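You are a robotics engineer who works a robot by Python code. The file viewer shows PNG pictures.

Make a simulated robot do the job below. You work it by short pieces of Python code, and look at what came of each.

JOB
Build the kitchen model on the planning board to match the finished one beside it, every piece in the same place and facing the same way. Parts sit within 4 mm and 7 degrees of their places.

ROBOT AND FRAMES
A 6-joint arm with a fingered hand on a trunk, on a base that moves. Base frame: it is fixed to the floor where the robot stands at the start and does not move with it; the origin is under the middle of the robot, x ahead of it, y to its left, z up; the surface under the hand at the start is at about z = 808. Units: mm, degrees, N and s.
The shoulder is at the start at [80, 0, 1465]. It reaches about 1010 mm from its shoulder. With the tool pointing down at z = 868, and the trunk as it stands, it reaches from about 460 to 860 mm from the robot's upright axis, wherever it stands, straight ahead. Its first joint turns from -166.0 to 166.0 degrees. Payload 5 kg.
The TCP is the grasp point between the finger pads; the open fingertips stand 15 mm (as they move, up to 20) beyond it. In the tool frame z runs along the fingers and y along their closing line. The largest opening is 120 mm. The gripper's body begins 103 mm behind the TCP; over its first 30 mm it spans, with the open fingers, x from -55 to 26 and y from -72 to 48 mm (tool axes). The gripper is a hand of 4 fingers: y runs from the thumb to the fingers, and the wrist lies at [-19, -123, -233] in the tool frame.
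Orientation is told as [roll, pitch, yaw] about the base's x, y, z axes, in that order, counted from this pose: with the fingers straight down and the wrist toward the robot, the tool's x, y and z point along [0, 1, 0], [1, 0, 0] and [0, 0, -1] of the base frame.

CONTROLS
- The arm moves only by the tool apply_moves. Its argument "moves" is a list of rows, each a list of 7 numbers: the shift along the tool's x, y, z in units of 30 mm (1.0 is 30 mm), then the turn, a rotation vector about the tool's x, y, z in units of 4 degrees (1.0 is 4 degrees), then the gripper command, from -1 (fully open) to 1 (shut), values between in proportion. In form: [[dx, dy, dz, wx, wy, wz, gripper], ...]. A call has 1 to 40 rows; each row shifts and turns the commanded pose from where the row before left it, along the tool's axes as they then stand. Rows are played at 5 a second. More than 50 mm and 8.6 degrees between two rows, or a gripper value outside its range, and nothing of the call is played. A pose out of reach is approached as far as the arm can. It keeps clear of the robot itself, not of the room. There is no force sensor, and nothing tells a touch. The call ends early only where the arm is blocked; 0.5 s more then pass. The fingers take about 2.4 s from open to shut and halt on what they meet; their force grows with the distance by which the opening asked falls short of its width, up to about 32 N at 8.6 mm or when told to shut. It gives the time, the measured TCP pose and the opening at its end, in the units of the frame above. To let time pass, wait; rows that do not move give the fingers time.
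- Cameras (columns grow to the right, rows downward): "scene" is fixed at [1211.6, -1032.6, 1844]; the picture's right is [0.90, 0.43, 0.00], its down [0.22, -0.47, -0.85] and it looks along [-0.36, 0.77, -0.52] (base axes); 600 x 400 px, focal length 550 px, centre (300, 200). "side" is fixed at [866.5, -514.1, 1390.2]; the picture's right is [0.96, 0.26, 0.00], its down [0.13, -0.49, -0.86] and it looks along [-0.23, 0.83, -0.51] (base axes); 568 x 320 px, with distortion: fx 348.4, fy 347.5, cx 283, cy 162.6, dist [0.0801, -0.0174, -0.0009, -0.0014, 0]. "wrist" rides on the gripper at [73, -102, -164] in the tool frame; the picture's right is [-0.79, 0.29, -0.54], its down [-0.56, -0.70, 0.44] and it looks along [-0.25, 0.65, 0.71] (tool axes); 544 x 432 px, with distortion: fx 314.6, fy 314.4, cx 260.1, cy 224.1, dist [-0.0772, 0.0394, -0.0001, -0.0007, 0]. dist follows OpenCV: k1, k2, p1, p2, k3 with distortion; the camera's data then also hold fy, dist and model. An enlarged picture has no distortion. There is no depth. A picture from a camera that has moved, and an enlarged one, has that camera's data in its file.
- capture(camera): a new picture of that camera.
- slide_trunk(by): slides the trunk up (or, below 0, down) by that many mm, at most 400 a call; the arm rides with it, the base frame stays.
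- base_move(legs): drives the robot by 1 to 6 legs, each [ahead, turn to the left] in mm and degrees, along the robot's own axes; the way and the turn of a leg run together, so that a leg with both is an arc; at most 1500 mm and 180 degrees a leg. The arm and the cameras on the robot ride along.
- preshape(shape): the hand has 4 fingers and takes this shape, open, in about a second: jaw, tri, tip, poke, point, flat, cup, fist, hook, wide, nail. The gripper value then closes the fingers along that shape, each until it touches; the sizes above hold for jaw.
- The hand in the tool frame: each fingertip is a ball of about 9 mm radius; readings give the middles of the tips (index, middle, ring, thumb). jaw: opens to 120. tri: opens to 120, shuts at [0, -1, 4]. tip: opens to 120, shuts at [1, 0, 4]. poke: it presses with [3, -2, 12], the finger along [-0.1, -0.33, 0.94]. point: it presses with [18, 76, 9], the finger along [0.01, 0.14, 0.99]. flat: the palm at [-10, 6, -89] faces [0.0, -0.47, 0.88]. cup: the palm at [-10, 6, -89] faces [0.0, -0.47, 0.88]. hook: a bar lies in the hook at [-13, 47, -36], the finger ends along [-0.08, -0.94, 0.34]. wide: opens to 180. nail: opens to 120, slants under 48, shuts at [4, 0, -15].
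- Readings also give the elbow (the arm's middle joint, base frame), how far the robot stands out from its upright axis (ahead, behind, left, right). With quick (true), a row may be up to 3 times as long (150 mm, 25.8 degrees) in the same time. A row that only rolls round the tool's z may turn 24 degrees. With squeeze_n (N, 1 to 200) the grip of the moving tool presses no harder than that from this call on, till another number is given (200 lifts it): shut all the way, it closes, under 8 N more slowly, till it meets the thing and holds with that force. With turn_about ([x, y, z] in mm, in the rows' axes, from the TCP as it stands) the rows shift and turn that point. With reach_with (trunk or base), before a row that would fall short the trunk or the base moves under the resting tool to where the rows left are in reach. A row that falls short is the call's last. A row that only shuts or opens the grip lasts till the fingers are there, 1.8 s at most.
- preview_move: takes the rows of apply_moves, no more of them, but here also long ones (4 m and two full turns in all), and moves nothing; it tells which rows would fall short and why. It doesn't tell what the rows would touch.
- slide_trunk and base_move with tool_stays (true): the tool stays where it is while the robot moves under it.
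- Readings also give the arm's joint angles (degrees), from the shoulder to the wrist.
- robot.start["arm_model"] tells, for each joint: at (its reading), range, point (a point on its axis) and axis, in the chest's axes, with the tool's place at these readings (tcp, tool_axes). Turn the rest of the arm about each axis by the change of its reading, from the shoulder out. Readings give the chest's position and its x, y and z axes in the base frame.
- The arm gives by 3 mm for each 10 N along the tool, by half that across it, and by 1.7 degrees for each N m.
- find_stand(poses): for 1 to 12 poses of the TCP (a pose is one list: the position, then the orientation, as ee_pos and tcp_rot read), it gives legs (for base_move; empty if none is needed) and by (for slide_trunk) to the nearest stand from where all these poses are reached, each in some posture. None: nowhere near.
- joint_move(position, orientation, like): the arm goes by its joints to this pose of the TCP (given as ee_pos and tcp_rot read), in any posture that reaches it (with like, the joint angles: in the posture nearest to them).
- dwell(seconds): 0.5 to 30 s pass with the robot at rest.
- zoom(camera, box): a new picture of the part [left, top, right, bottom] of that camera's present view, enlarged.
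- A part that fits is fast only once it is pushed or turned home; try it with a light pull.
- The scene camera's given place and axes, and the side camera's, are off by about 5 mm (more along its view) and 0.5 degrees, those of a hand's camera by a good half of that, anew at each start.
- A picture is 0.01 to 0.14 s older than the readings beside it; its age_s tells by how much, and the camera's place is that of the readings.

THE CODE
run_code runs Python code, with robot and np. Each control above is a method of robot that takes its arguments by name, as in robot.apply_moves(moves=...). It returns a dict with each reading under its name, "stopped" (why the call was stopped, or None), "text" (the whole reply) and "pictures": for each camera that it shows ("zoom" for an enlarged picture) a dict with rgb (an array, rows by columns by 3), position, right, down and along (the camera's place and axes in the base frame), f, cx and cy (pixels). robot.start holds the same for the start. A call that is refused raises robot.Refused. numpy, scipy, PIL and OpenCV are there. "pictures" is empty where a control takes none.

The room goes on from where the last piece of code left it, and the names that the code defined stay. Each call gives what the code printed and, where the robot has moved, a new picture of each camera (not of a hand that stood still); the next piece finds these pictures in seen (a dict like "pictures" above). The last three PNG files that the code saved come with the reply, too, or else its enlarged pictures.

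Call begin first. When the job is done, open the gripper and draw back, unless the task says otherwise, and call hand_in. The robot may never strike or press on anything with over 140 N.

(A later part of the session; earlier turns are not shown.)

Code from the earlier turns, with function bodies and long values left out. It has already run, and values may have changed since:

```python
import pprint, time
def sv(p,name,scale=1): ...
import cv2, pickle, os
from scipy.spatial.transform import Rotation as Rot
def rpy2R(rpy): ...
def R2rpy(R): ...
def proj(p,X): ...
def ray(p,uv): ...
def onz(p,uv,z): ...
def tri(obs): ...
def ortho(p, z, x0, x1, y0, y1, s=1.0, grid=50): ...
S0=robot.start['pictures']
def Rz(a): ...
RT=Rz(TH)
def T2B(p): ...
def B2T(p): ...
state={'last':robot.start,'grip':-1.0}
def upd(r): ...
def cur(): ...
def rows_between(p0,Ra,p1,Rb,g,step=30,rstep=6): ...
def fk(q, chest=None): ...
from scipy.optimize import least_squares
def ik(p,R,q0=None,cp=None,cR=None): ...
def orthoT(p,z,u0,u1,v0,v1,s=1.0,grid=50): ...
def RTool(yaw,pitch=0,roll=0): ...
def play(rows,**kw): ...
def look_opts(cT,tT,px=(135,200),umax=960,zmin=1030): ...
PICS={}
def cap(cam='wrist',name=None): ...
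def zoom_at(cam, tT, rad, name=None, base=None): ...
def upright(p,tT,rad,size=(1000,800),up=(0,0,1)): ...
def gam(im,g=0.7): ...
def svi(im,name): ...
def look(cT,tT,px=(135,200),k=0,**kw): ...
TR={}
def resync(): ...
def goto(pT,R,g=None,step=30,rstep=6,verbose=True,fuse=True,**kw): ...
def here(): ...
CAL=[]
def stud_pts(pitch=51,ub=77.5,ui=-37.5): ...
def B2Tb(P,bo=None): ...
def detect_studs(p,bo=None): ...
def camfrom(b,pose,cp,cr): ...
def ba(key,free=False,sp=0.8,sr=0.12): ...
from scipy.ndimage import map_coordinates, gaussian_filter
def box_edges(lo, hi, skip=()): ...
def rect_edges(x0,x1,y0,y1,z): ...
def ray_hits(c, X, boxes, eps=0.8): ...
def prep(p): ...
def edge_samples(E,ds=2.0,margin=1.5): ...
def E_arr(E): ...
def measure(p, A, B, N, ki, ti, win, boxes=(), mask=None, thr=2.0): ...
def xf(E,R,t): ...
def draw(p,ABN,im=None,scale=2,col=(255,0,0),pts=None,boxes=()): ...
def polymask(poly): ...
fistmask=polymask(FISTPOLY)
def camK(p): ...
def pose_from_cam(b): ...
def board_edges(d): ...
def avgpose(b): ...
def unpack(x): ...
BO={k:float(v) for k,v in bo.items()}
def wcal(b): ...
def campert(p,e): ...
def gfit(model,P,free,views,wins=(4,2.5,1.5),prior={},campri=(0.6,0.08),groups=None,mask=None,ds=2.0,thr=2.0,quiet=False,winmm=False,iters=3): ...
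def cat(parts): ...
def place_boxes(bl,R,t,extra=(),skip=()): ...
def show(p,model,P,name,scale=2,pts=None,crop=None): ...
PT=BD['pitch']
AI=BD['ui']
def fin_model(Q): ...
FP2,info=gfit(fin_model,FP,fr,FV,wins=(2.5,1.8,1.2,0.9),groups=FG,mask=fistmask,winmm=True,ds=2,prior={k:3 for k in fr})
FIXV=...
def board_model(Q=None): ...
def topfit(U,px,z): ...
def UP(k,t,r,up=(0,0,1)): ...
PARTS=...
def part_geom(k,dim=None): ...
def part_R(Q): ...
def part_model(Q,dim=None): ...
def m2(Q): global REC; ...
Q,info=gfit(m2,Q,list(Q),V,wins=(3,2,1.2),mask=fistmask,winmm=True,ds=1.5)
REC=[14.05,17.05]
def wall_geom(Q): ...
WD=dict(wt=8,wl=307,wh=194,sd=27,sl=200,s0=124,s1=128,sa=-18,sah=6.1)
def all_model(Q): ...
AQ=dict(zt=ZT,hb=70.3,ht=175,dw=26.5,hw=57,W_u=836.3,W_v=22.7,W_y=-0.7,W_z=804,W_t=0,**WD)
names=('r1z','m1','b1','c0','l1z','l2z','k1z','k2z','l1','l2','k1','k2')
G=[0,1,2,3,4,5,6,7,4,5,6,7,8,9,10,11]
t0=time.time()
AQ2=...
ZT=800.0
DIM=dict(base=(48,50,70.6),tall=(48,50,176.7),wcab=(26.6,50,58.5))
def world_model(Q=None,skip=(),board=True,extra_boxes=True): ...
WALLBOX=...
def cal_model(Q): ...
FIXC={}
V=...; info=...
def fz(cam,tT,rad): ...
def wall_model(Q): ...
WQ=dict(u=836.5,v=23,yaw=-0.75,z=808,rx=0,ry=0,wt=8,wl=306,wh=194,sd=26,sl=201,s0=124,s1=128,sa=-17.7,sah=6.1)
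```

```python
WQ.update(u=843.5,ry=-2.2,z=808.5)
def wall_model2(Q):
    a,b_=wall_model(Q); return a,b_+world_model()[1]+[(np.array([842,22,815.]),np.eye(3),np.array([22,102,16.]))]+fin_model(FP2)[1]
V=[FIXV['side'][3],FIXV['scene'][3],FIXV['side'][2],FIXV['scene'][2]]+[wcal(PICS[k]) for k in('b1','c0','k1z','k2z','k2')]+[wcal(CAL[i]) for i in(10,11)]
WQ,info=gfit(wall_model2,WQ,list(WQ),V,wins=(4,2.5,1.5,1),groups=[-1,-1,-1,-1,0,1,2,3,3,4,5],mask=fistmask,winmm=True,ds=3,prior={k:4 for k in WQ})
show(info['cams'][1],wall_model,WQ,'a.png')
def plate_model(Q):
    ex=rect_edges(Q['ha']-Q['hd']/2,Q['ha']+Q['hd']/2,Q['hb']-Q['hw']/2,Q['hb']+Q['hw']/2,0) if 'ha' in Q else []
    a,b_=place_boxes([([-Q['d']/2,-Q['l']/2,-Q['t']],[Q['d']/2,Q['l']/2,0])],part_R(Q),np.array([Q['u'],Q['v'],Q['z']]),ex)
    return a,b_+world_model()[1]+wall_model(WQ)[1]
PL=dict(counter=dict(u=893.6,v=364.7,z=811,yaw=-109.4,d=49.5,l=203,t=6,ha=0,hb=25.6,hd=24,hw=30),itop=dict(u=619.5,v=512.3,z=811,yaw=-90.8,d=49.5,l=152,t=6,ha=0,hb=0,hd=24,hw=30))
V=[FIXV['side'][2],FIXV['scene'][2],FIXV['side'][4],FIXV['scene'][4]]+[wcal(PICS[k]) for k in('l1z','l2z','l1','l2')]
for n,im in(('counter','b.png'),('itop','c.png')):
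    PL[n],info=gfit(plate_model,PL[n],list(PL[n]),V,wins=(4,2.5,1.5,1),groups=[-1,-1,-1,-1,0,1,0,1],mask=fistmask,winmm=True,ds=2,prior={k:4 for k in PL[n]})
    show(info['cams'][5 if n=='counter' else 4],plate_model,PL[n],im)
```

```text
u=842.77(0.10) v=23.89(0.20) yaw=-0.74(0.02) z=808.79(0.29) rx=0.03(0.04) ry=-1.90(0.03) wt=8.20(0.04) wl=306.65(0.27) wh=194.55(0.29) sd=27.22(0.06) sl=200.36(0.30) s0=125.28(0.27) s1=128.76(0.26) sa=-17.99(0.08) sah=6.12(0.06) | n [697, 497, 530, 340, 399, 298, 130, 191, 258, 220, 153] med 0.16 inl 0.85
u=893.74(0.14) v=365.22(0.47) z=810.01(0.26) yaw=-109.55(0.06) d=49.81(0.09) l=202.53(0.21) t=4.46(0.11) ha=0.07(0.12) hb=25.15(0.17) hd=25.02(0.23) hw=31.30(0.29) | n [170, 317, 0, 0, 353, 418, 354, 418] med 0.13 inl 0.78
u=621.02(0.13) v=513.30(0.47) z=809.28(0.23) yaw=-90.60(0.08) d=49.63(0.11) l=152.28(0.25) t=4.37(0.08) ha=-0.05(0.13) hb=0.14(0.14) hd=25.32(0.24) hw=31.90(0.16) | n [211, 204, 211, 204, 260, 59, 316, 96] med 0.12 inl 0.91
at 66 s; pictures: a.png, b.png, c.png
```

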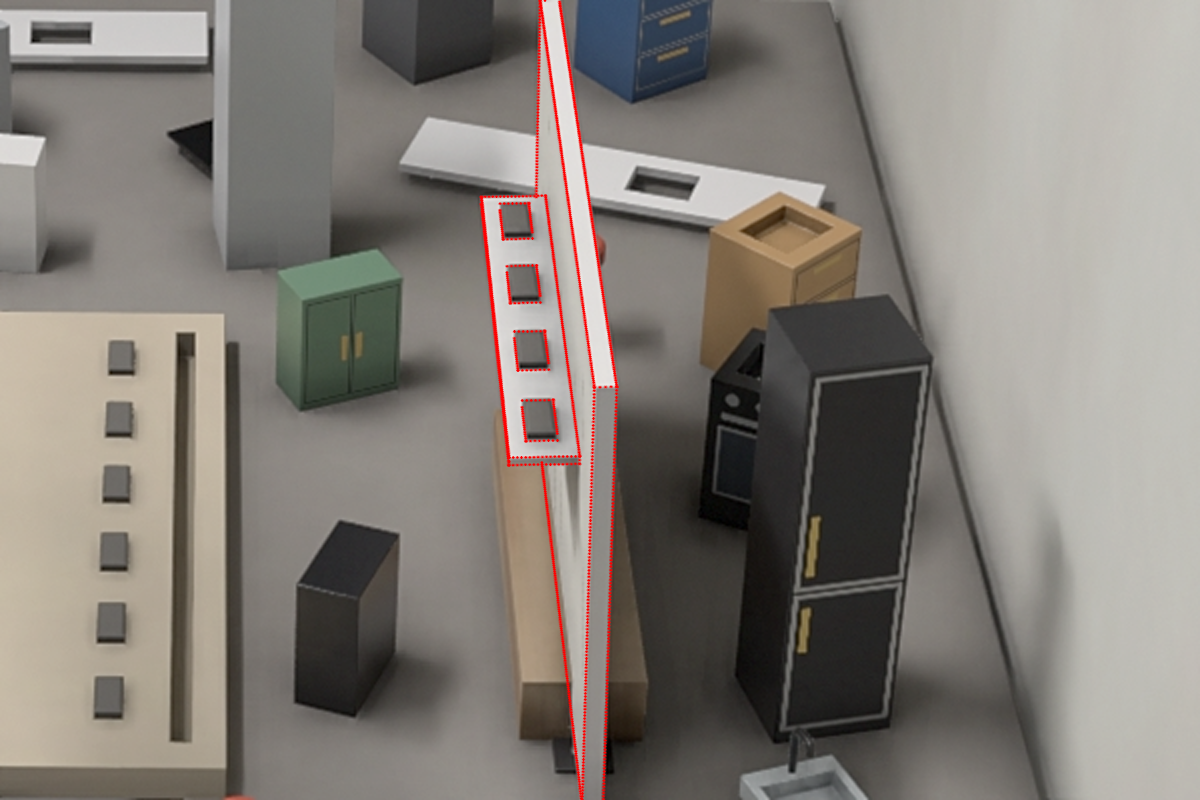

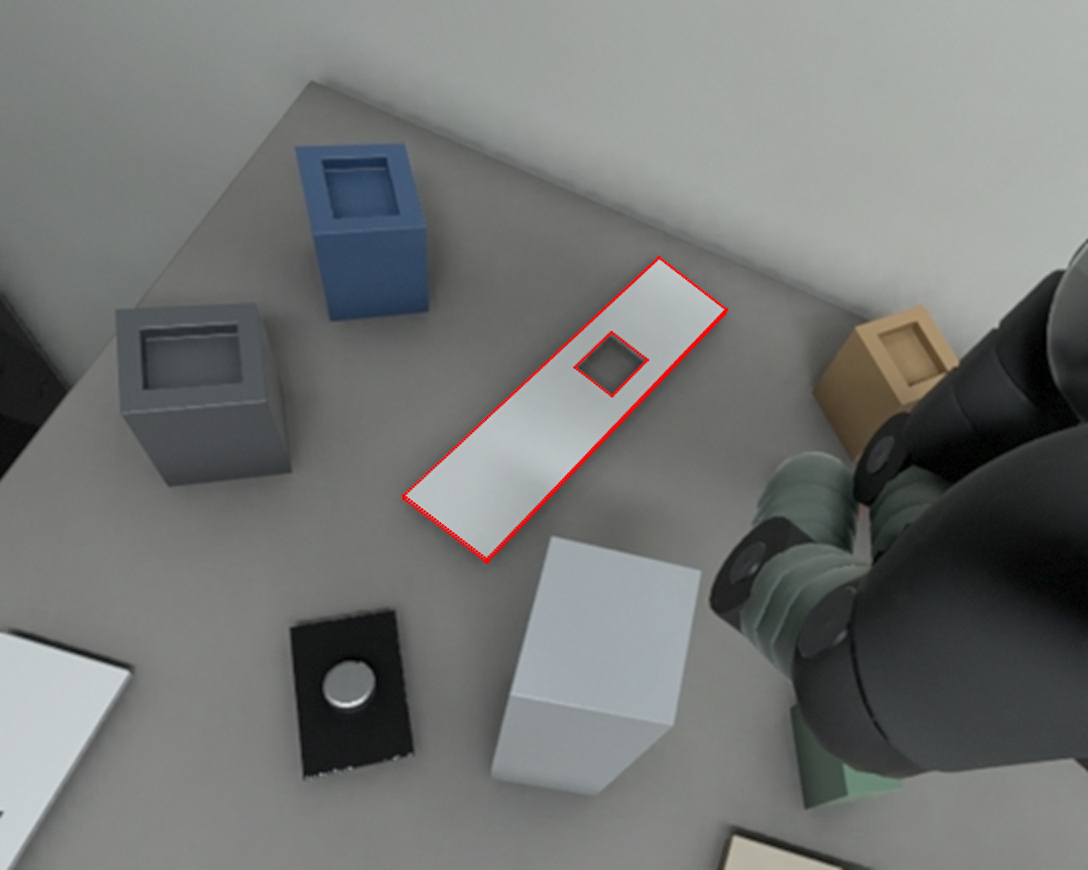

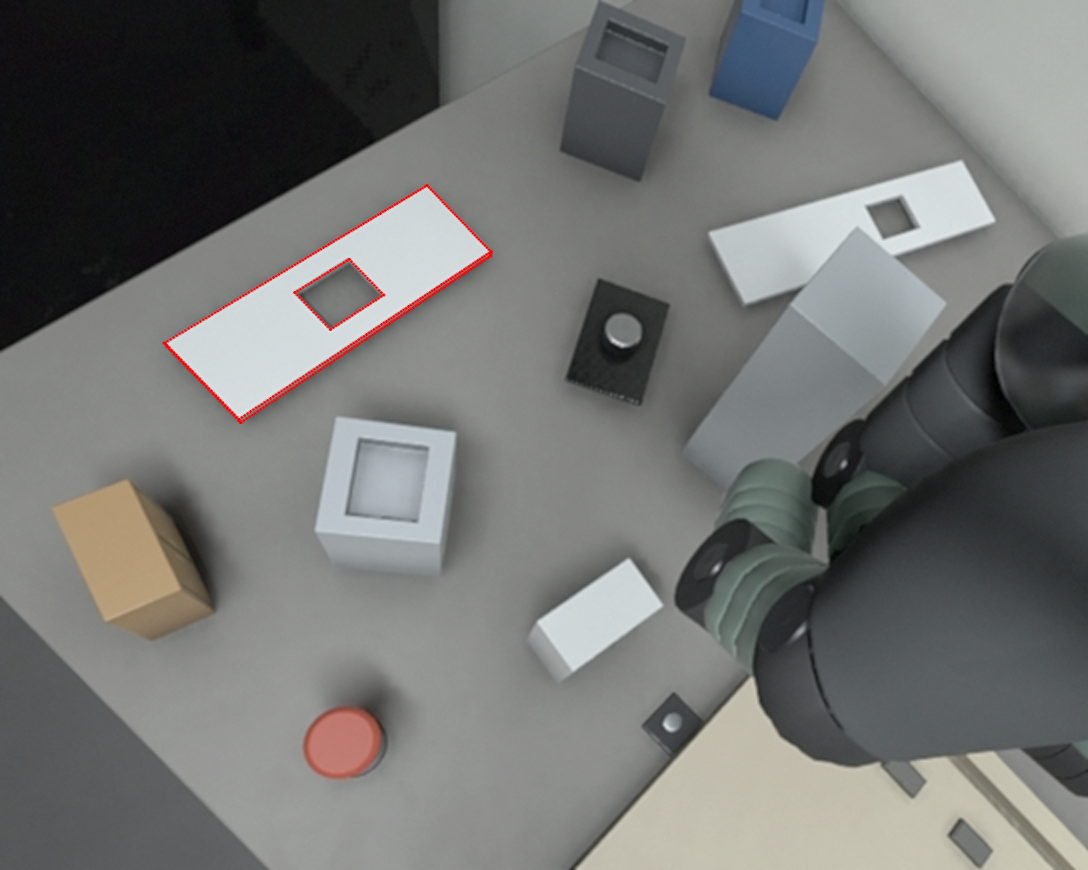

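```python
def grip(g,n=1,**kw):
    state['grip']=g
    r=play([[0,0,0,0,0,0,float(g)]]*n,**kw); return r
def shape(s):
    r=upd(robot.preshape(shape=s)); state['grip']=-1.0; return r
def tips(): return np.array(state['last']['fingertips'])
def tile(ims,cols,size=None):
    size=size or (ims[0].shape[1],ims[0].shape[0])
    ims=[cv2.resize(np.asarray(i).astype(np.uint8),size,interpolation=cv2.INTER_AREA if i.shape[1]>size[0] else cv2.INTER_CUBIC) for i in ims]
    while len(ims)%cols: ims.append(np.zeros_like(ims[0]))
    return np.vstack([np.hstack(ims[i:i+cols]) for i in range(0,len(ims),cols)])
goto([560,-20,1000],RTool(0))
SH={}
for sname,fn in(('tri','a.png'),('tip','b.png'),('nail','c.png')):
    shape(sname); ims=[]
    for g in(-1,-0.5,-0.15,0.15,0.5,0.8,1):
        r=grip(g); print(sname,g,r['finger_gap'],r['fingertips']); SH[sname,g]=(r['finger_gap'],tips())
        if g in(-0.15,0.5):
            ims+= [gam(fz('side',[540,-20,1040],80)['rgb']),gam(cap('wrist')['rgb'])]
    svi(tile(ims,2,(600,400)),fn)
```

```text
at [559.4 -21.2 998.5] err [-0.6 -1.2 -1.5] rot [0.2, 0.5, 0.1] gap 0.0 q [-23.9   0.9   0.  115.5   0.8 -79.8  -1. ]
tri -1 114.2 [[10.5, 65.3, 5.2], [-11.2, 68.9, 4.9], [-32.7, -9.6, -65.4], [-0.6, -69.5, 2.1]]
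tri -0.5 89.1 [[10.6, 53.6, 4.8], [-11.4, 53.8, 5.0], [-32.6, -7.5, -66.5], [0.3, -54.1, 4.0]]
tri -0.15 66.6 [[10.4, 43.5, 4.8], [-11.4, 43.1, 4.1], [-32.6, -9.3, -64.8], [0.0, -42.9, 2.7]]
tri 0.15 49.6 [[10.7, 34.1, 4.5], [-11.5, 34.4, 4.4], [-33.2, -7.8, -65.8], [-0.3, -34.2, 3.9]]
tri 0.5 27.9 [[10.7, 22.9, 4.0], [-11.7, 22.7, 5.3], [-33.2, -7.8, -65.8], [0.5, -24.2, 4.6]]
tri 0.8 11.0 [[10.8, 14.3, 4.1], [-10.7, 15.4, 5.3], [-33.5, -8.6, -65.5], [-0.1, -14.5, 4.0]]
tri 1 0.2 [[11.0, 5.2, 3.3], [-11.8, 2.5, 3.6], [-32.8, -8.0, -68.5], [1.0, -3.4, 2.5]]
tip -1 113.2 [[0.1, 67.4, 4.0], [-12.0, -4.3, -54.7], [-33.1, -7.9, -65.6], [-0.3, -70.7, 1.7]]
tip -0.5 86.7 [[-0.3, 52.7, 5.5], [-10.9, -4.4, -56.5], [-33.3, -8.0, -64.3], [-0.5, -53.7, 3.8]]
tip -0.15 68.5 [[0.6, 42.9, 4.1], [-10.7, -4.5, -55.8], [-33.3, -8.0, -64.3], [0.3, -45.0, 3.7]]
tip 0.15 51.0 [[-0.1, 34.9, 5.2], [-11.4, -3.4, -56.0], [-33.3, -8.0, -64.3], [0.0, -36.1, 2.8]]
tip 0.5 30.7 [[1.2, 22.4, 4.7], [-12.1, -4.2, -55.3], [-33.0, -7.7, -65.4], [0.2, -24.7, 4.1]]
tip 0.8 12.5 [[2.1, 14.0, 4.8], [-11.7, -3.4, -55.2], [-33.4, -8.1, -65.1], [-0.5, -15.5, 2.5]]
tip 1 0.1 [[3.3, 5.8, 5.2], [-10.5, -3.6, -56.5], [-33.4, -7.5, -67.1], [0.5, -7.3, 2.0]]
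nail -1 114.3 [[0.2, 65.7, 3.7], [-10.7, -5.2, -55.0], [-32.9, -8.0, -65.4], [-0.6, -70.9, 1.3]]
nail -0.5 88.5 [[-0.1, 53.1, 4.5], [-10.5, -4.5, -56.5], [-32.9, -8.0, -65.4], [0.2, -54.4, 3.7]]
nail -0.15 70.6 [[0.0, 38.4, 2.0], [-11.1, -3.5, -55.8], [-33.0, -7.8, -66.0], [0.2, -40.9, 2.5]]
nail 0.15 42.8 [[2.5, 28.1, -12.8], [-11.4, -4.0, -57.9], [-32.2, -7.5, -66.7], [1.8, -30.1, -13.7]]
nail 0.5 29.1 [[3.9, 23.0, -15.5], [-12.1, -4.1, -55.9], [-33.3, -8.5, -65.9], [3.3, -25.3, -16.8]]
nail 0.8 12.2 [[5.2, 14.1, -15.6], [-11.4, -4.1, -56.2], [-32.7, -8.0, -65.4], [3.0, -15.9, -17.5]]
nail 1 0.1 [[5.6, 6.1, -14.6], [-10.6, -4.2, -56.5], [-33.1, -7.8, -66.8], [2.8, -7.6, -17.3]]
at 95 s; pictures: scene, wrist, side, a.png, b.png, c.png
```

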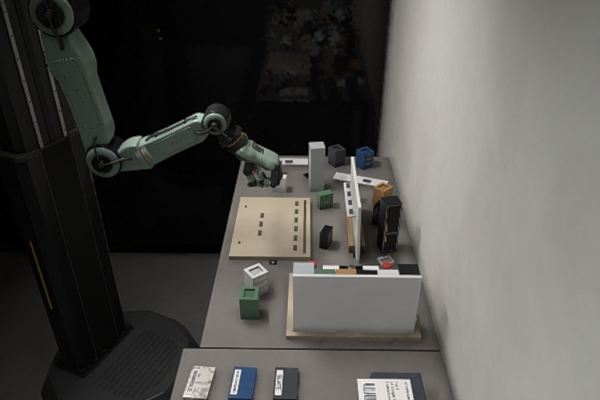

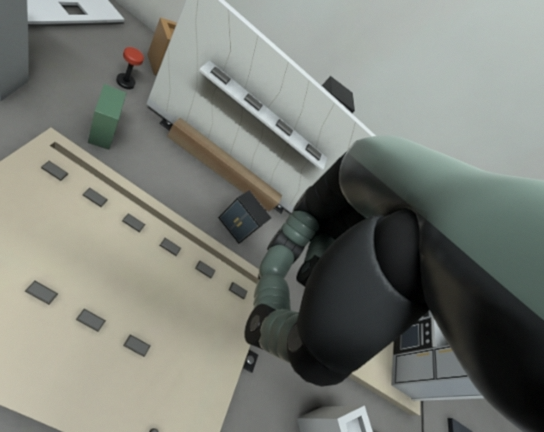

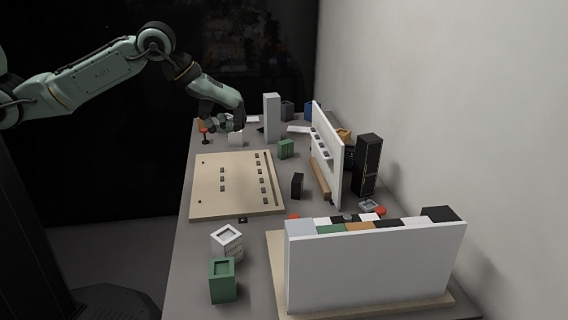

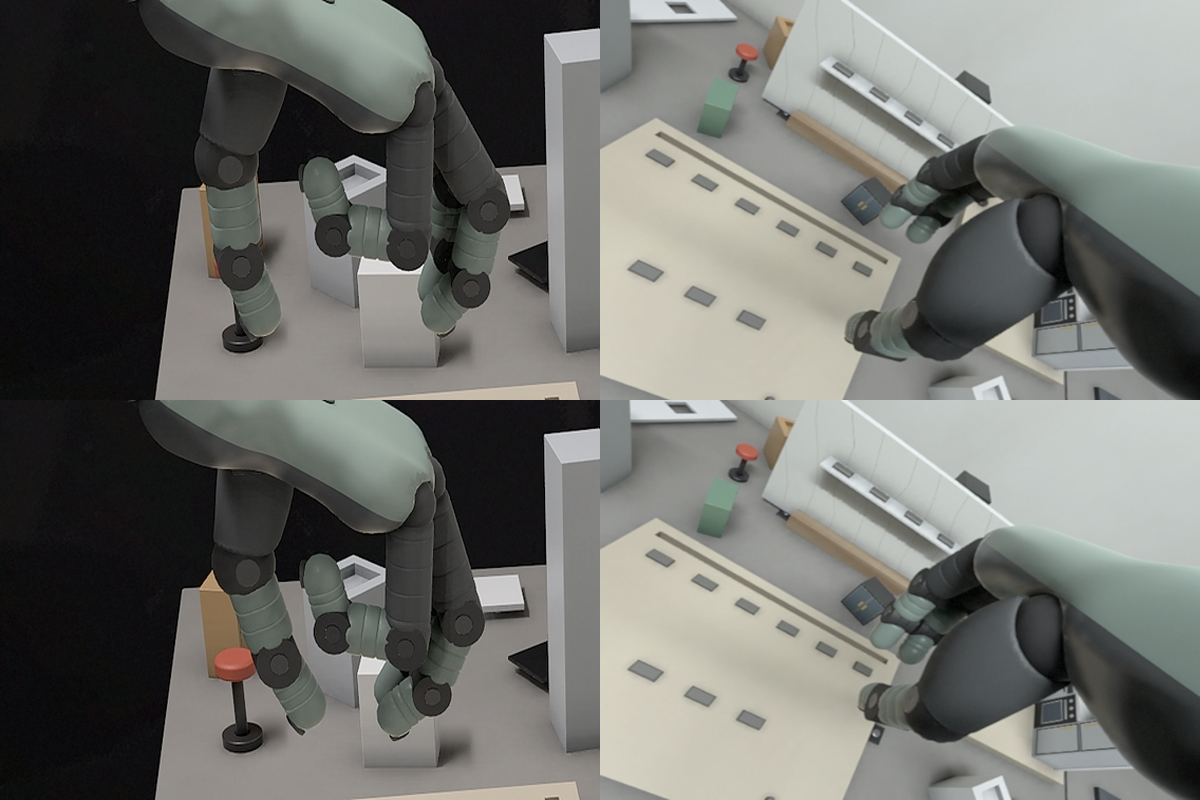

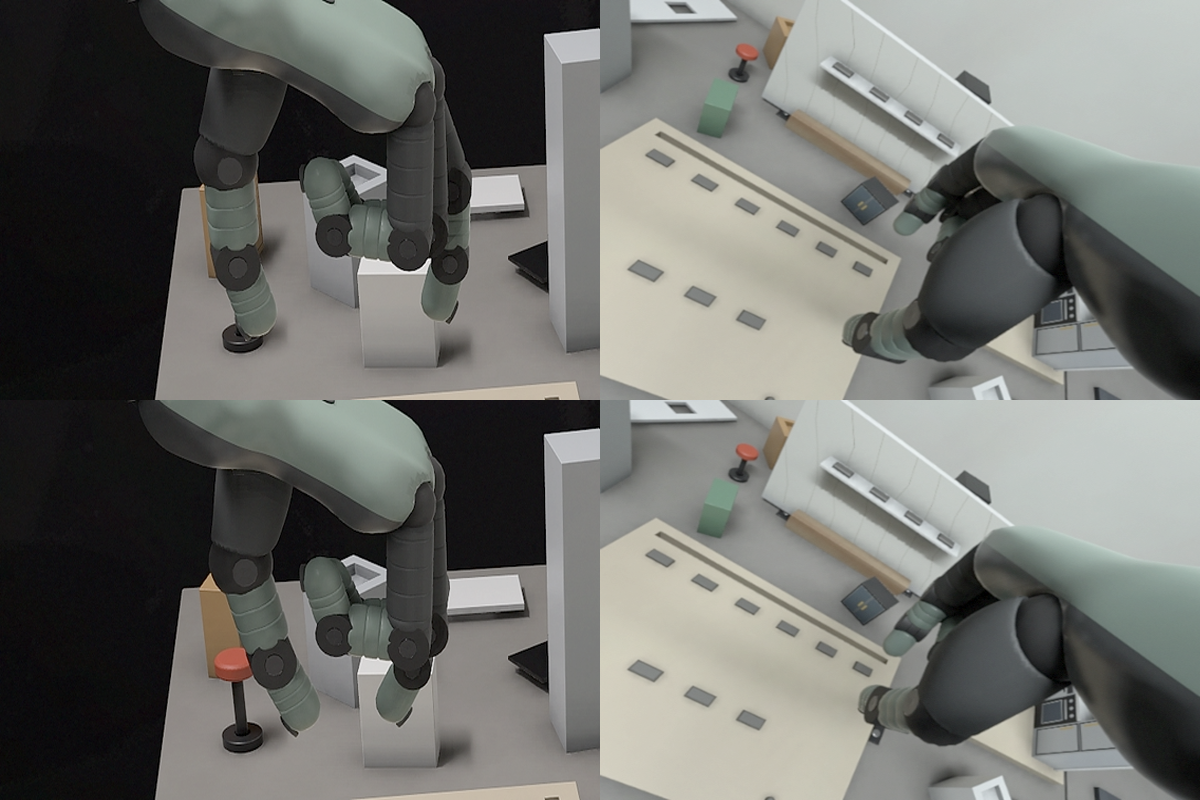

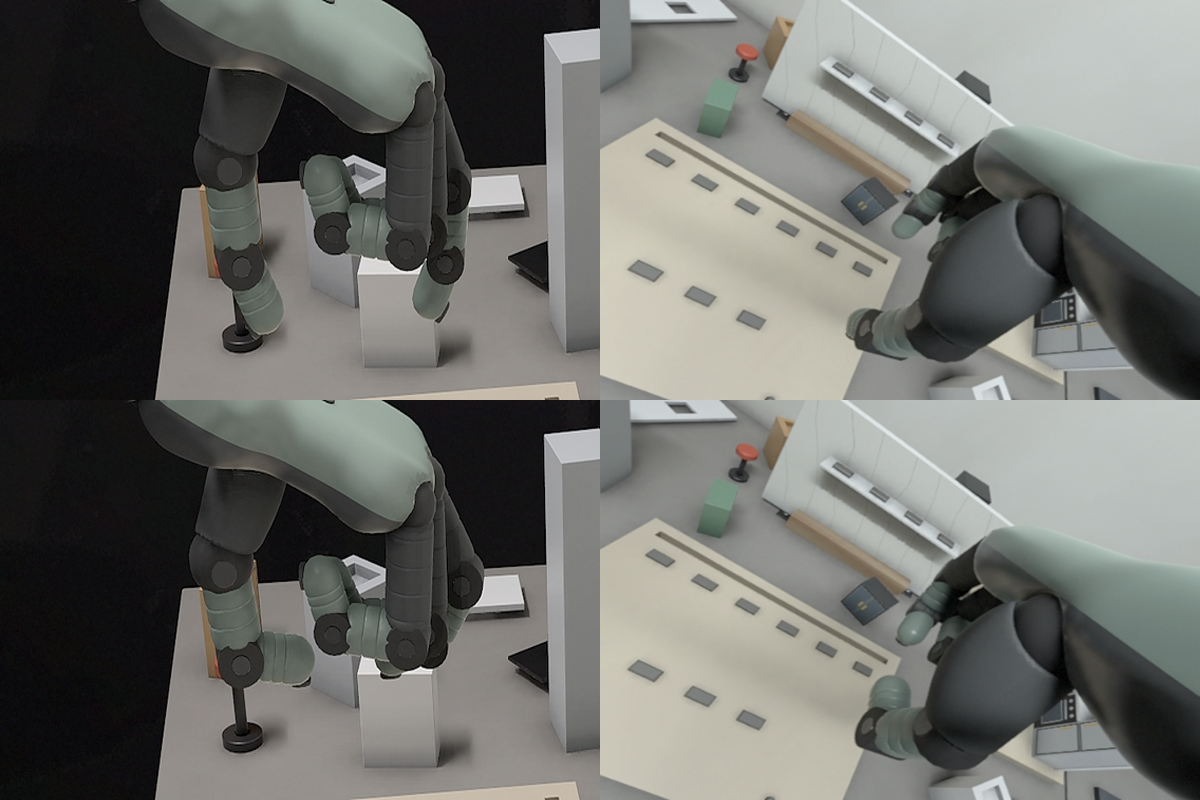

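```python
pz=fz('side',[540,-20,1040],80); p0,R0_=TR['p'],TR['R']
def back(px,x):
    uv=np.array([[px[0]*568/600,(px[1]%400)*320/400]]); c,v=ray(pz,uv); c=R0_.T@(c-p0); v=R0_.T@v[0]
    return c+v*(x-c[0])/v[0]
for nm,px,x in [('tri67 th tip',(262,318),0),('th dip',(241,267),-10),('th pip',(232,168),-11),('th base',(248,85),0),('ring tip',(320,175),-33),('ring dip',(333,237),-43),('ring pip',(407,248),-43),('ring base',(412,105),-33),
  ('mid tip',(438,315),-11),('mid dip',(472,288),-21),('mid pip',(489,211),-21),('mid base',(440,95),-11),
  ('tri28 th tip',(307,712),0),('th dip',(279,664),-10),('th pip',(243,572),-11),('mid tip',(395,718),-11),('mid dip',(432,696),-21),('mid pip',(462,624),-21),
  ('tip67 idx tip',(440,303),0),('dip',(450,265),-10),('pip',(455,190),-10),('tip28 idx',(395,705),0),('dip',(420,672),-10),('pip',(432,603),-10)]:
    print(nm,back(px,x))
```

```text
tri67 th tip [  0. -42.  10.]
th dip [-10.  -48.9 -18.1]
th pip [-11.  -48.5 -60.8]
th base [  0.  -38.5 -90. ]
ring tip [-33.   -8.7 -64.6]
ring dip [-43.   -4.9 -43. ]
ring pip [-43.   28.  -36.1]
ring base [-33.   34.  -90.3]
mid tip [-11.   42.1   9.7]
mid dip [-21.   58.4  -6.1]
mid pip [-21.   67.7 -39.3]
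mid base [-11.   47.8 -85.2]
tri28 th tip [  0.  -20.4   9. ]
th dip [-10.  -31.3 -18.2]
th pip [-11.  -43.8 -58.9]
mid tip [-11.   21.4   9.5]
mid dip [-21.   39.2  -4. ]
mid pip [-21.   54.9 -34.6]
tip67 idx tip [ 0.  43.9  9.7]
dip [-10.   49.  -11.9]
pip [-10.   52.9 -44.6]
tip28 idx [ 0. 22.  9.]
dip [-10.   34.6  -9.8]
pip [-10.   41.9 -39.7]
at 95 s; pictures: 166_zoom.png
```

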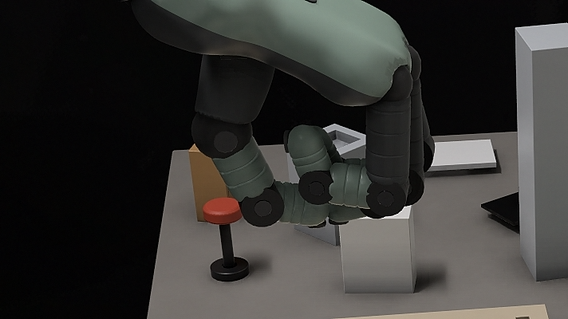

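```python
def hand_caps(shape_=None,gap=None):
    shape_=shape_ or state['last']['shape']; gap=state['last']['finger_gap'] if gap is None else gap
    h=gap/2+9; C=[]
    def chain(P,rs):
        for a,b_,r in zip(P[:-1],P[1:],rs): C.append((np.array(a,float),np.array(b_,float),r))
    chain([(0,-h,4),(0,-(0.88*h+11),-18),(0,-(0.23*h+38.5),-60),(0,-38,-92)],(10,12,18))
    def fing(x,xb): chain([(x,h,4.5),(x,h+16,-8),(x,0.65*h+40,-38),(xb,45,-90)],(10,11,11))
    if shape_=='tri': fing(11,12);fing(-11,-11)
    elif shape_=='jaw': fing(8,12);fing(-14,-11);fing(-36,-33)
    else:
        chain([(0,h,4.5),(1,0.72*h+18,-13),(5,0.55*h+29.5,-44),(12,45,-92)],(10,11,11))
        chain([(-11,-4,-56),(-11,0,-35),(-11,32,-29),(-11,40,-90)],(10,10.5,11))
    if shape_!='jaw': chain([(-33,-9,-65),(-33,-5,-43),(-33,28,-36),(-33,34,-90)],(10,10.5,11))
    for x in(5,-15,-35): chain([(x,35,-100),(x,-10,-125),(x,-50,-160)],(22,28))
    chain([(-19,-50,-150),(-19,-123,-233),(-19,-123,-290)],(42,48))
    chain([(20,-110,-200),(73,-105,-175),(85,-125,-195)],(12,22))
    return C
def seg_dist_rays(c,X,a,b_):
    # min distance between segment ab and segments c->X
    ts=np.linspace(0,1,9); P=a+(b_-a)*ts[:,None]; d=X-c; L2=(d*d).sum(1)
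    s=np.clip(((P[None]-c)*d[:,None]).sum(2)/L2[:,None],0,1)
    return np.linalg.norm(c+s[...,None]*d[:,None]-P[None],axis=2).min(1)
PALMPOLY=np.array([[335,165],[350,130],[420,135],[544,165],[544,432],[470,432],[410,310],[345,230]],np.float32)
palmmask=polymask(PALMPOLY)
def handmask(p,X):
    if 'hand' not in p: return np.zeros(len(X),bool)
    hp,hR,C=p['hand']
    if p.get('cam')=='wrist': hp,hR=p['avg']; C=C[:-2]
    c=hR.T@(p['position']-hp); Xt=(T2B(X)-hp)@hR; m=np.zeros(len(X),bool)
    for a,b_,r in C: m|=seg_dist_rays(c,Xt,a,b_)<r+(1.5 if r<12 else 3)
    if p.get('cam')=='wrist': m|=palmmask(p,X)
    return m
def wshot(tT=None,rad=None,base=None):
    if tT is None: b=wcal(cap('wrist'))
    else:
        b=zoom_at('wrist',tT,rad,None,base); b=wcal(b)
        if base is not None:
            for k in('position','right','down','along','avg'): b[k]=base[k]
    b['hand']=(*b['avg'],hand_caps()); b['cmd']=(TR['p'].copy(),TR['R'].copy()); return b
def fshot(cam,tT,rad):
    p=fz(cam,tT,rad); p['hand']=(TR['p'].copy(),TR['R'].copy(),hand_caps()); return p
def g_for(gap): return float(np.clip(1-(gap+0.8)/60,-1,1))
def box_sdf(X,box):
    cen,R,h=box; q=np.abs((X-cen)@R)-h
    return np.linalg.norm(np.maximum(q,0),axis=1)+np.minimum(q.max(1),0)
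OBS={}
def obstacles(skip=()):
    O={}
    for n,p in PARTS.items():
        if n not in skip: O[n]=part_model(p)[1][0]
    for n,p in PL.items():
        if n not in skip: O[n]=(np.array([p['u'],p['v'],p['z']-4.5]),part_R(p),np.array([p['d']/2,p['l']/2,4.5]))
    if 'wall' not in skip:
        for i,b_ in enumerate(wall_model(WQ)[1]): O['wall%d'%i]=b_
    for n,b_ in OBS.items():
        if n not in skip:O[n]=b_
    return O
I3=np.eye(3)
def abox(c,h,yaw=0): return (np.array(c,float),Rz(yaw),np.array(h,float))
OBS.update(room=abox([1120,0,1200],[102,2000,1200]),table=abox([720,0,700],[295,1000,100]),board=abox([BO['u'],BO['v'],807.7],[124,170,7.7],BO['yaw']),holder=abox([842,23,815],[22,105,15]),
  finb=abox([804,-315,807.5],[171,125,7.5]),fin1=abox([803,-398,906],[156,32,92]),fin2=abox([804,-277,860],[78,26,48]),fin3=abox([699,-217,840],[15,15,28]),fin4=abox([909,-220,840],[15,15,28]),
  stool1=abox([481.5,338.8,826],[14,14,27]),stool2=abox([861.5,224,826],[14,14,27]),hob=abox([714.7,406.3,811],[21,33,11],121),sink=abox([924.4,-131.5,818],[17,21,18],109))
def clearance(pT,R,shape_=None,gap=None,skip=(),top=3):
    C=hand_caps(shape_,gap); Rt=RT.T@R; out=[]
    P=np.concatenate([a+(b_-a)*np.linspace(0,1,7)[:,None] for a,b_,r in C])@Rt.T+pT; rr=np.repeat([r for a,b_,r in C],7)
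    for n,bx in obstacles(skip).items():
        d=box_sdf(P,bx)-rr; out.append((round(float(d.min()),1),n,int(d.argmin()//7)))
    return sorted(out)[:top]
def check(pT,R,shape_=None,gap=None,skip=(),**kw):
    q,e,pts=ik(T2B(pT),R,**kw); print('chk',np.round(pT,1),'q',q,'e',round(e,1),'elbow',B2T(pts[2]),clearance(np.array(pT,float),R,shape_,gap,skip))
shape('tri'); grip(g_for(70))
P=PARTS['green']; gz=P['z']+70.6-11
check([P['u'],P['v'],gz],RTool(P['yaw']),skip=('green',)); check([P['u'],P['v'],980],RTool(P['yaw']))
goto([P['u'],P['v'],1000],RTool(P['yaw'])); goto([P['u'],P['v'],900],RTool(P['yaw']))
b=wshot(); z=wshot([P['u'],P['v'],840],70,b)
def one(n): 
    def m(Q):
        a,b_=part_model(Q); return a,b_+list(obstacles((n,'table','board','room')).values())
    return m
Q,info=gfit(one('green'),P,['u','v','yaw'],[b,z],wins=(3,2,1),groups=[0,0],mask=handmask,winmm=True,ds=1.5)
print(info['e'])
svi(tile([show(info['cams'][i],one('green'),Q,None,pts=info['M'][i][1]) for i in(0,1)],2,(816,648)),'a.png')
```

```text
chk [ 533.  -340.5  859.6] q [ 18.9  12.8   0.   76.8  27.2 -63.4 -49.4] e 0.0 elbow [ 165.  -122.2 1133.8] [(36.4, 'fin1', 7), (45.1, 'table', 3), (51.7, 'white', 3)]
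chk [ 533.  -340.5  980. ] q [ 18.9  13.7   0.   95.8  24.4 -81.4 -40.3] e 0.0 elbow [ 169.6 -126.6 1136. ] [(40.0, 'fin1', 7), (96.8, 'green', 3), (111.7, 'white', 3)]
at [ 534.6 -338.1  998.8] err [ 1.5  2.4 -1.2] rot [0.1, -0.0, 0.03] gap 70.3 q [ 18.6  14.3   0.   98.2  24.3 -84.1 -38.8]
at [ 534.9 -340.9  898.7] err [ 1.9 -0.4 -1.3] rot [0.1, 0.1, 0.03] gap 70.6 q [ 18.7  12.6   0.   83.6  25.9 -69.3 -46. ]
u=532.89(0.61) v=-340.69(0.60) yaw=-1.60(0.11) | n [278, 297] med 0.22 inl 0.85
[[-0.  -0.  -1.  -0.  -0.1 -0. ]]
at 102 s; pictures: scene, wrist, side, a.png
```

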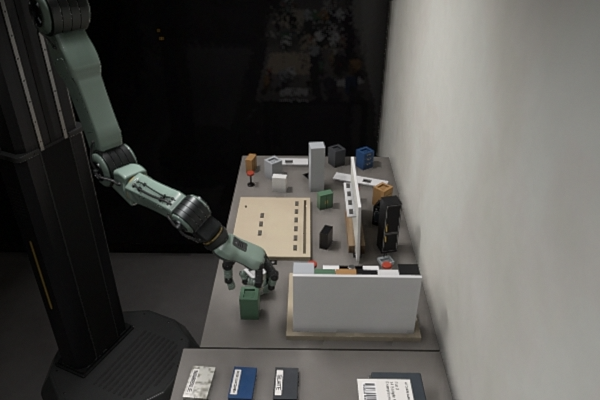

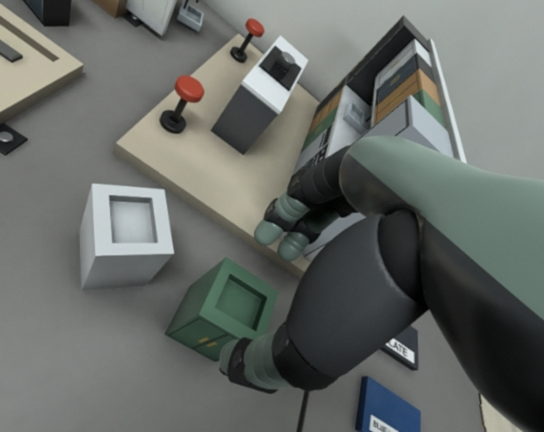

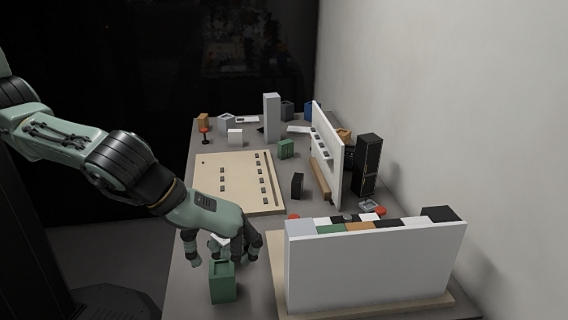

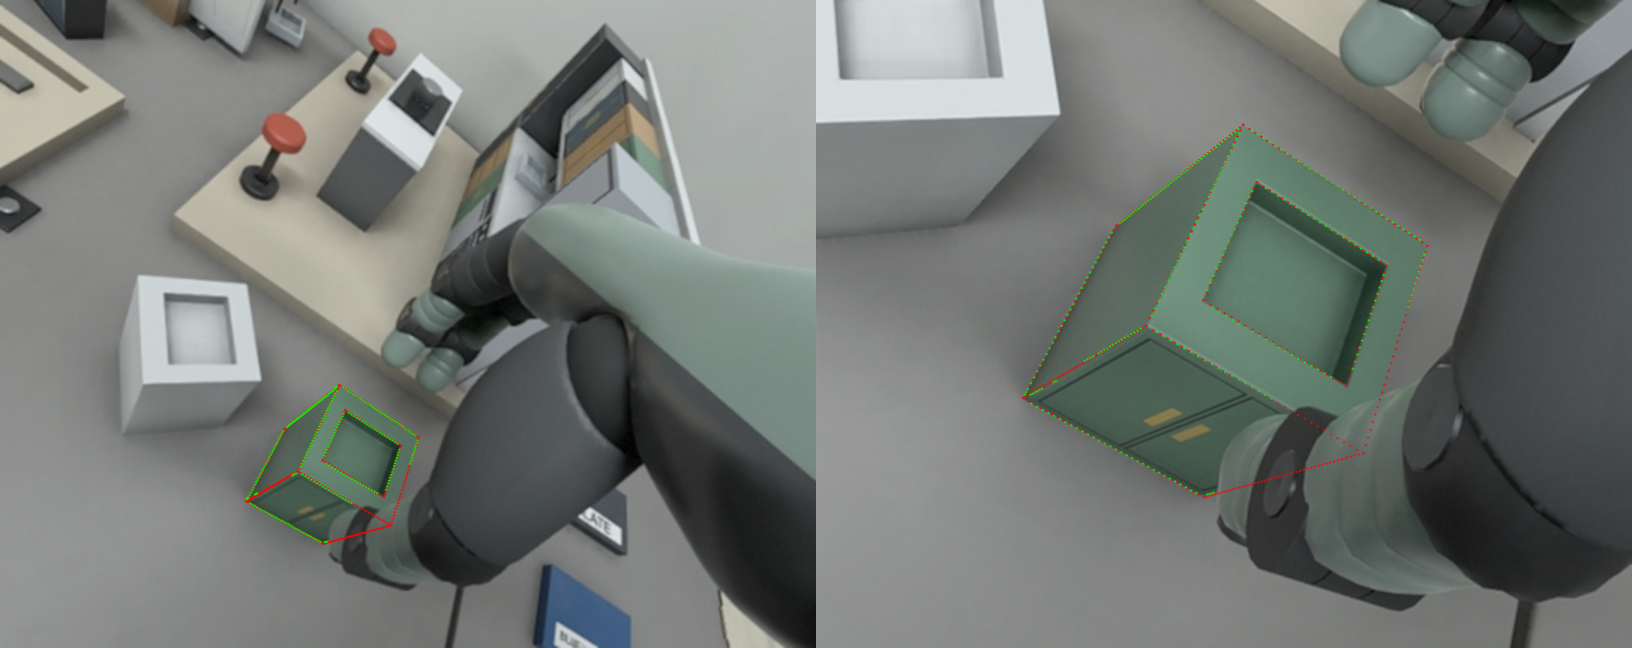

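```python
def actual(info,i=0): p,R=info['cams'][i]['avg']; return B2T(p),R
pa,Ra=actual(info); off=pa-here()[0]; print('actual-cmd',off)
P.update(u=Q['u'],v=Q['v'],yaw=Q['yaw'])
goto(np.array([P['u'],P['v'],gz])-off,RTool(P['yaw']),step=12,fuse=False)
r=grip(1,squeeze_n=8); print(r['text'])
r=grip(1,2); print(r['finger_gap'],r['fingertips'])
p_,R_=here(); goto(p_+[0,0,30],R_,step=10,fuse=False); print(state['last']['fingertips'])
b=wshot(); z=wshot([P['u'],P['v'],870],55,b)
f1=fshot('side',[P['u'],P['v'],880],60);f2=fshot('scene',[P['u'],P['v'],880],60)
Q0=dict(P,z=P['z']+30,rx=0,ry=0)
def wm(n):
    def m(Q):
        a,b_=part_model(Q); L=[part_model(p) for k,p in PARTS.items() if k!=n]+[board_model()]
        return cat([a]+[x[0] for x in L]),b_+list(obstacles((n,'table','board','room')).values())
    return m
Q,info=gfit(wm('green'),Q0,['u','v','z','yaw','rx','ry'],[b,z,f1,f2],wins=(3,2,1),groups=[0,0,-1,-1],mask=handmask,winmm=True,ds=1.5)
print(info['e'])
svi(tile([show(info['cams'][i],one('green'),Q,None) for i in(1,2,3)],2,(750,560)),'a.png')
```

```text
actual-cmd [ 0.9  0.  -1.9]
at [ 531.8 -339.3  860.1] err [-0.2  1.3 -1.4] rot [0.2, 0.09, -0.1] gap 70.6 q [ 18.8  12.6   0.   77.2  26.9 -63.6 -48.6]
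t: 104.9
ee_pos: [625.3, -82.8, 860.2]
tcp_rot: [0.1, 0.1, 23.3]
finger_gap: 43.7
shape: tri
fingertips: [[11.3, 30.8, 4.6], [-11.1, 29.8, 4.5], [-33.2, -7.4, -71.4], [0.0, -33.5, 3.3]]
joint angles: [18.8, 12.6, 0.0, 77.3, 26.9, -63.5, -48.6]
elbow: [200.2, -39.2, 1132.8]
joints allow a turn about the tool's z of: [150.0, -70.0]
trunk travel left (down, up): [-804.0, 36.0]
robot x, y, heading: [2.2, -0.9, -0.1]
stands out: [704.0, 296.0, 338.0, 338.0]
chest position: [0.3, 0.5, 1522.2]
chest axes: [[1.0, 0.0, -0.0001], [0.0, 1.0, 0.0], [0.0001, 0.0, 1.0]]
42.4 [[10.3, 28.1, 4.9], [-11.4, 28.6, 4.8], [-33.1, -5.8, -77.1], [-0.2, -33.9, 4.1]]
at [ 531.2 -341.7  891.3] err [-0.8 -1.  -0.2] rot [0.1, -0.0, -0.1] gap 42.4 q [ 18.9  12.3   0.   82.6  25.9 -68.1 -46.2]
[[10.3, 28.1, 4.9], [-11.4, 28.6, 4.8], [-33.2, -4.8, -77.3], [0.6, -33.1, 3.7]]
u=532.23(0.16) v=-340.81(0.07) z=830.47(0.07) yaw=-1.90(0.12) rx=1.04(0.05) ry=1.33(0.18) | n [680, 177, 82, 112] med 0.18 inl 0.78
[[ 0.2 -0.6  0.3 -0.   0.   0.1]]
at 107 s; pictures: scene, wrist, side, a.png
```

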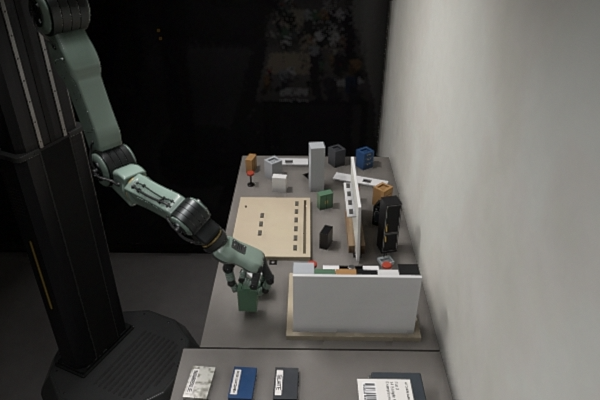

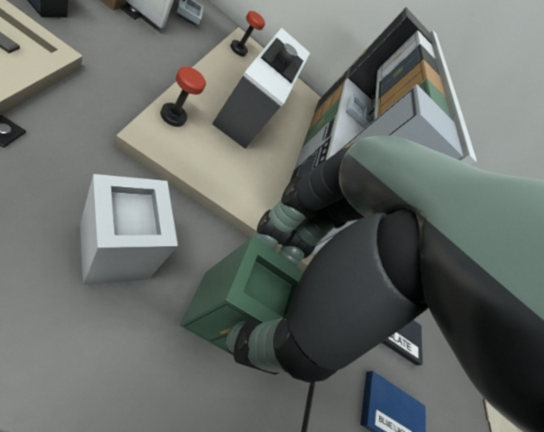

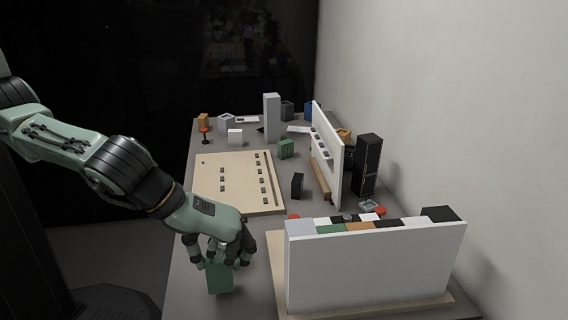

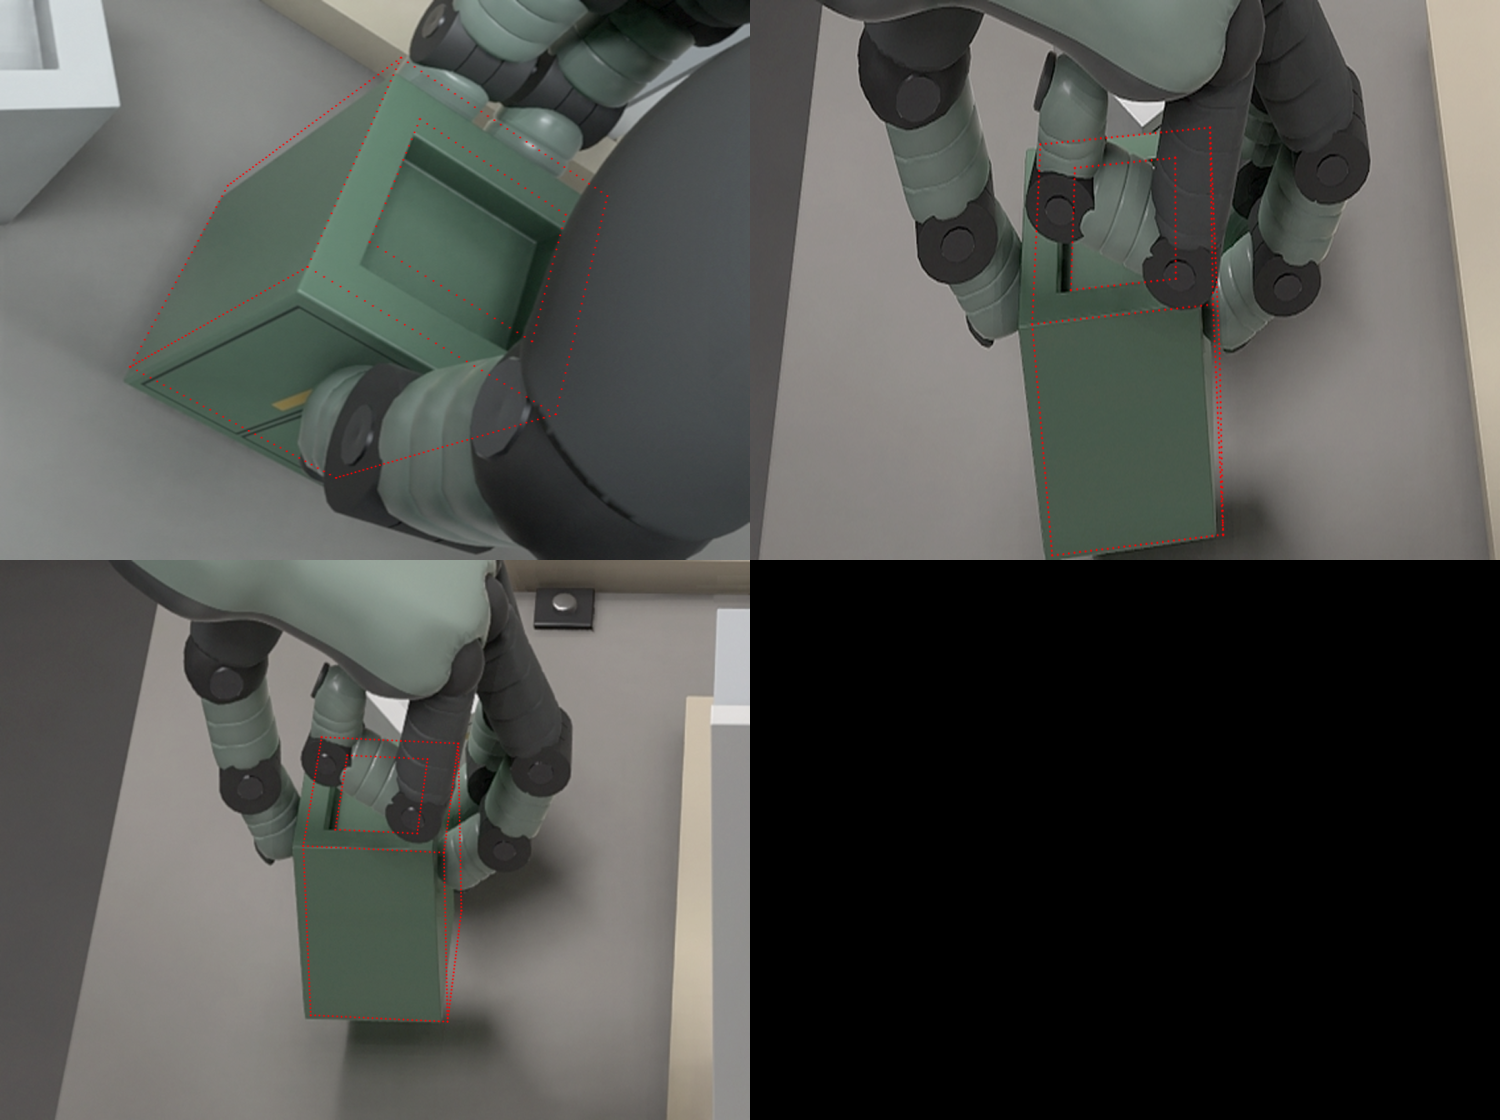

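```python
def gradimg(p,sig):
    key=('_gr',round(sig,1))
    if key not in p:
        g=prep(p); gx=np.stack([gaussian_filter(c,sig,order=(0,1)) for c in g]); gy=np.stack([gaussian_filter(c,sig,order=(1,0)) for c in g]); p[key]=(gx*sig*2.5,gy*sig*2.5)
    return p[key]
def coarse(model,Q,views,keys=('u','v','z'),rng=5,step=1.0,mask=handmask,quiet=True):
    (A,B,N),bx=model(Q); ki,ti=edge_samples(list(zip(A,B,N)),3.0); X0=A[ki]+(B[ki]-A[ki])*ti[:,None]
    rng=np.broadcast_to(rng,len(keys)); step=np.broadcast_to(step,len(keys))
    grid=np.stack(np.meshgrid(*[np.arange(-r,r+.01,s) for r,s in zip(rng,step)],indexing='ij'),-1).reshape(-1,len(keys))
    dX=[]
    for k in keys:
        (A2,B2,_),_=model({**Q,k:Q[k]+1}); dX.append(A2[ki]+(B2[ki]-A2[ki])*ti[:,None]-X0)
    sc=np.zeros(len(grid))
    for p in views:
        c=B2T(p['position']); view=c-X0; view/=np.linalg.norm(view,axis=1)[:,None]
        dots=np.einsum('nkj,nj->nk',N[ki],view); vis=(dots.max(1)>0.12)&~ray_hits(c,X0,bx)&~mask(p,X0)&(((T2B(X0)-p['position'])@p['along'])>30)
        if not vis.any(): continue
        X=X0[vis]; uv=proj(p,T2B(X)); D=(B[ki]-A[ki])[vis]; D/=np.linalg.norm(D,axis=1)[:,None]
        tv=proj(p,T2B(X+D*.5))-uv; tv/=np.linalg.norm(tv,axis=1)[:,None]+1e-9; nv=np.c_[-tv[:,1],tv[:,0]]
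        J=np.stack([proj(p,T2B(X+d[vis]))-uv for d in dX],-1)
        U=uv[None]+np.einsum('nak,gk->gna',J,grid)
        sig=max(0.7,0.45*p['f']/np.linalg.norm(X.mean(0)-c)); gx,gy=gradimg(p,sig); H,W=gx.shape[1:]
        ix=np.round(U[...,0]).astype(int);iy=np.round(U[...,1]).astype(int); ok=(ix>=0)&(ix<W)&(iy>=0)&(iy<H); ix=np.clip(ix,0,W-1);iy=np.clip(iy,0,H-1)
        gn=np.sqrt(((gx[:,iy,ix]*nv[:,0]+gy[:,iy,ix]*nv[:,1])**2).mean(0)); gt=np.sqrt(((gx[:,iy,ix]*tv[:,0]+gy[:,iy,ix]*tv[:,1])**2).mean(0))
        gn=np.maximum(gn-1.5*gt,0)
        sc+=(gn/(gn+8)*ok).sum(1)
    j=sc.argmax()
    if not quiet: print('coarse',grid[j],sc[j].round(1),np.median(sc).round(1))
    return {**Q,**{k:Q[k]+grid[j][i] for i,k in enumerate(keys)}}
Q1=coarse(one('green'),Q0,[z,f1,f2],quiet=False)
Q,info=gfit(wm('green'),Q1,['u','v','z','yaw','rx','ry'],[b,z,f1,f2],wins=(1.5,1,0.7),groups=[0,0,-1,-1],mask=handmask,winmm=True,ds=1.5)
print(info['e'],actual(info)[0],here()[0])
svi(tile([show(info['cams'][i],one('green'),Q,None) for i in(1,2,3)],2,(750,560)),'a.png')
```

```text
coarse [-3. -1.  0.] 171.8 37.4
u=529.73(0.06) v=-341.71(0.09) z=830.17(0.06) yaw=-1.14(0.08) rx=0.28(0.07) ry=0.10(0.07) | n [803, 283, 144, 216] med 0.23 inl 0.75
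[[ 0.5 -0.5 -0.2  0.  -0.   0.1]] [ 531.6 -341.9  890.8] [ 532.  -340.7  891.5]
at 107 s; pictures: a.png
```

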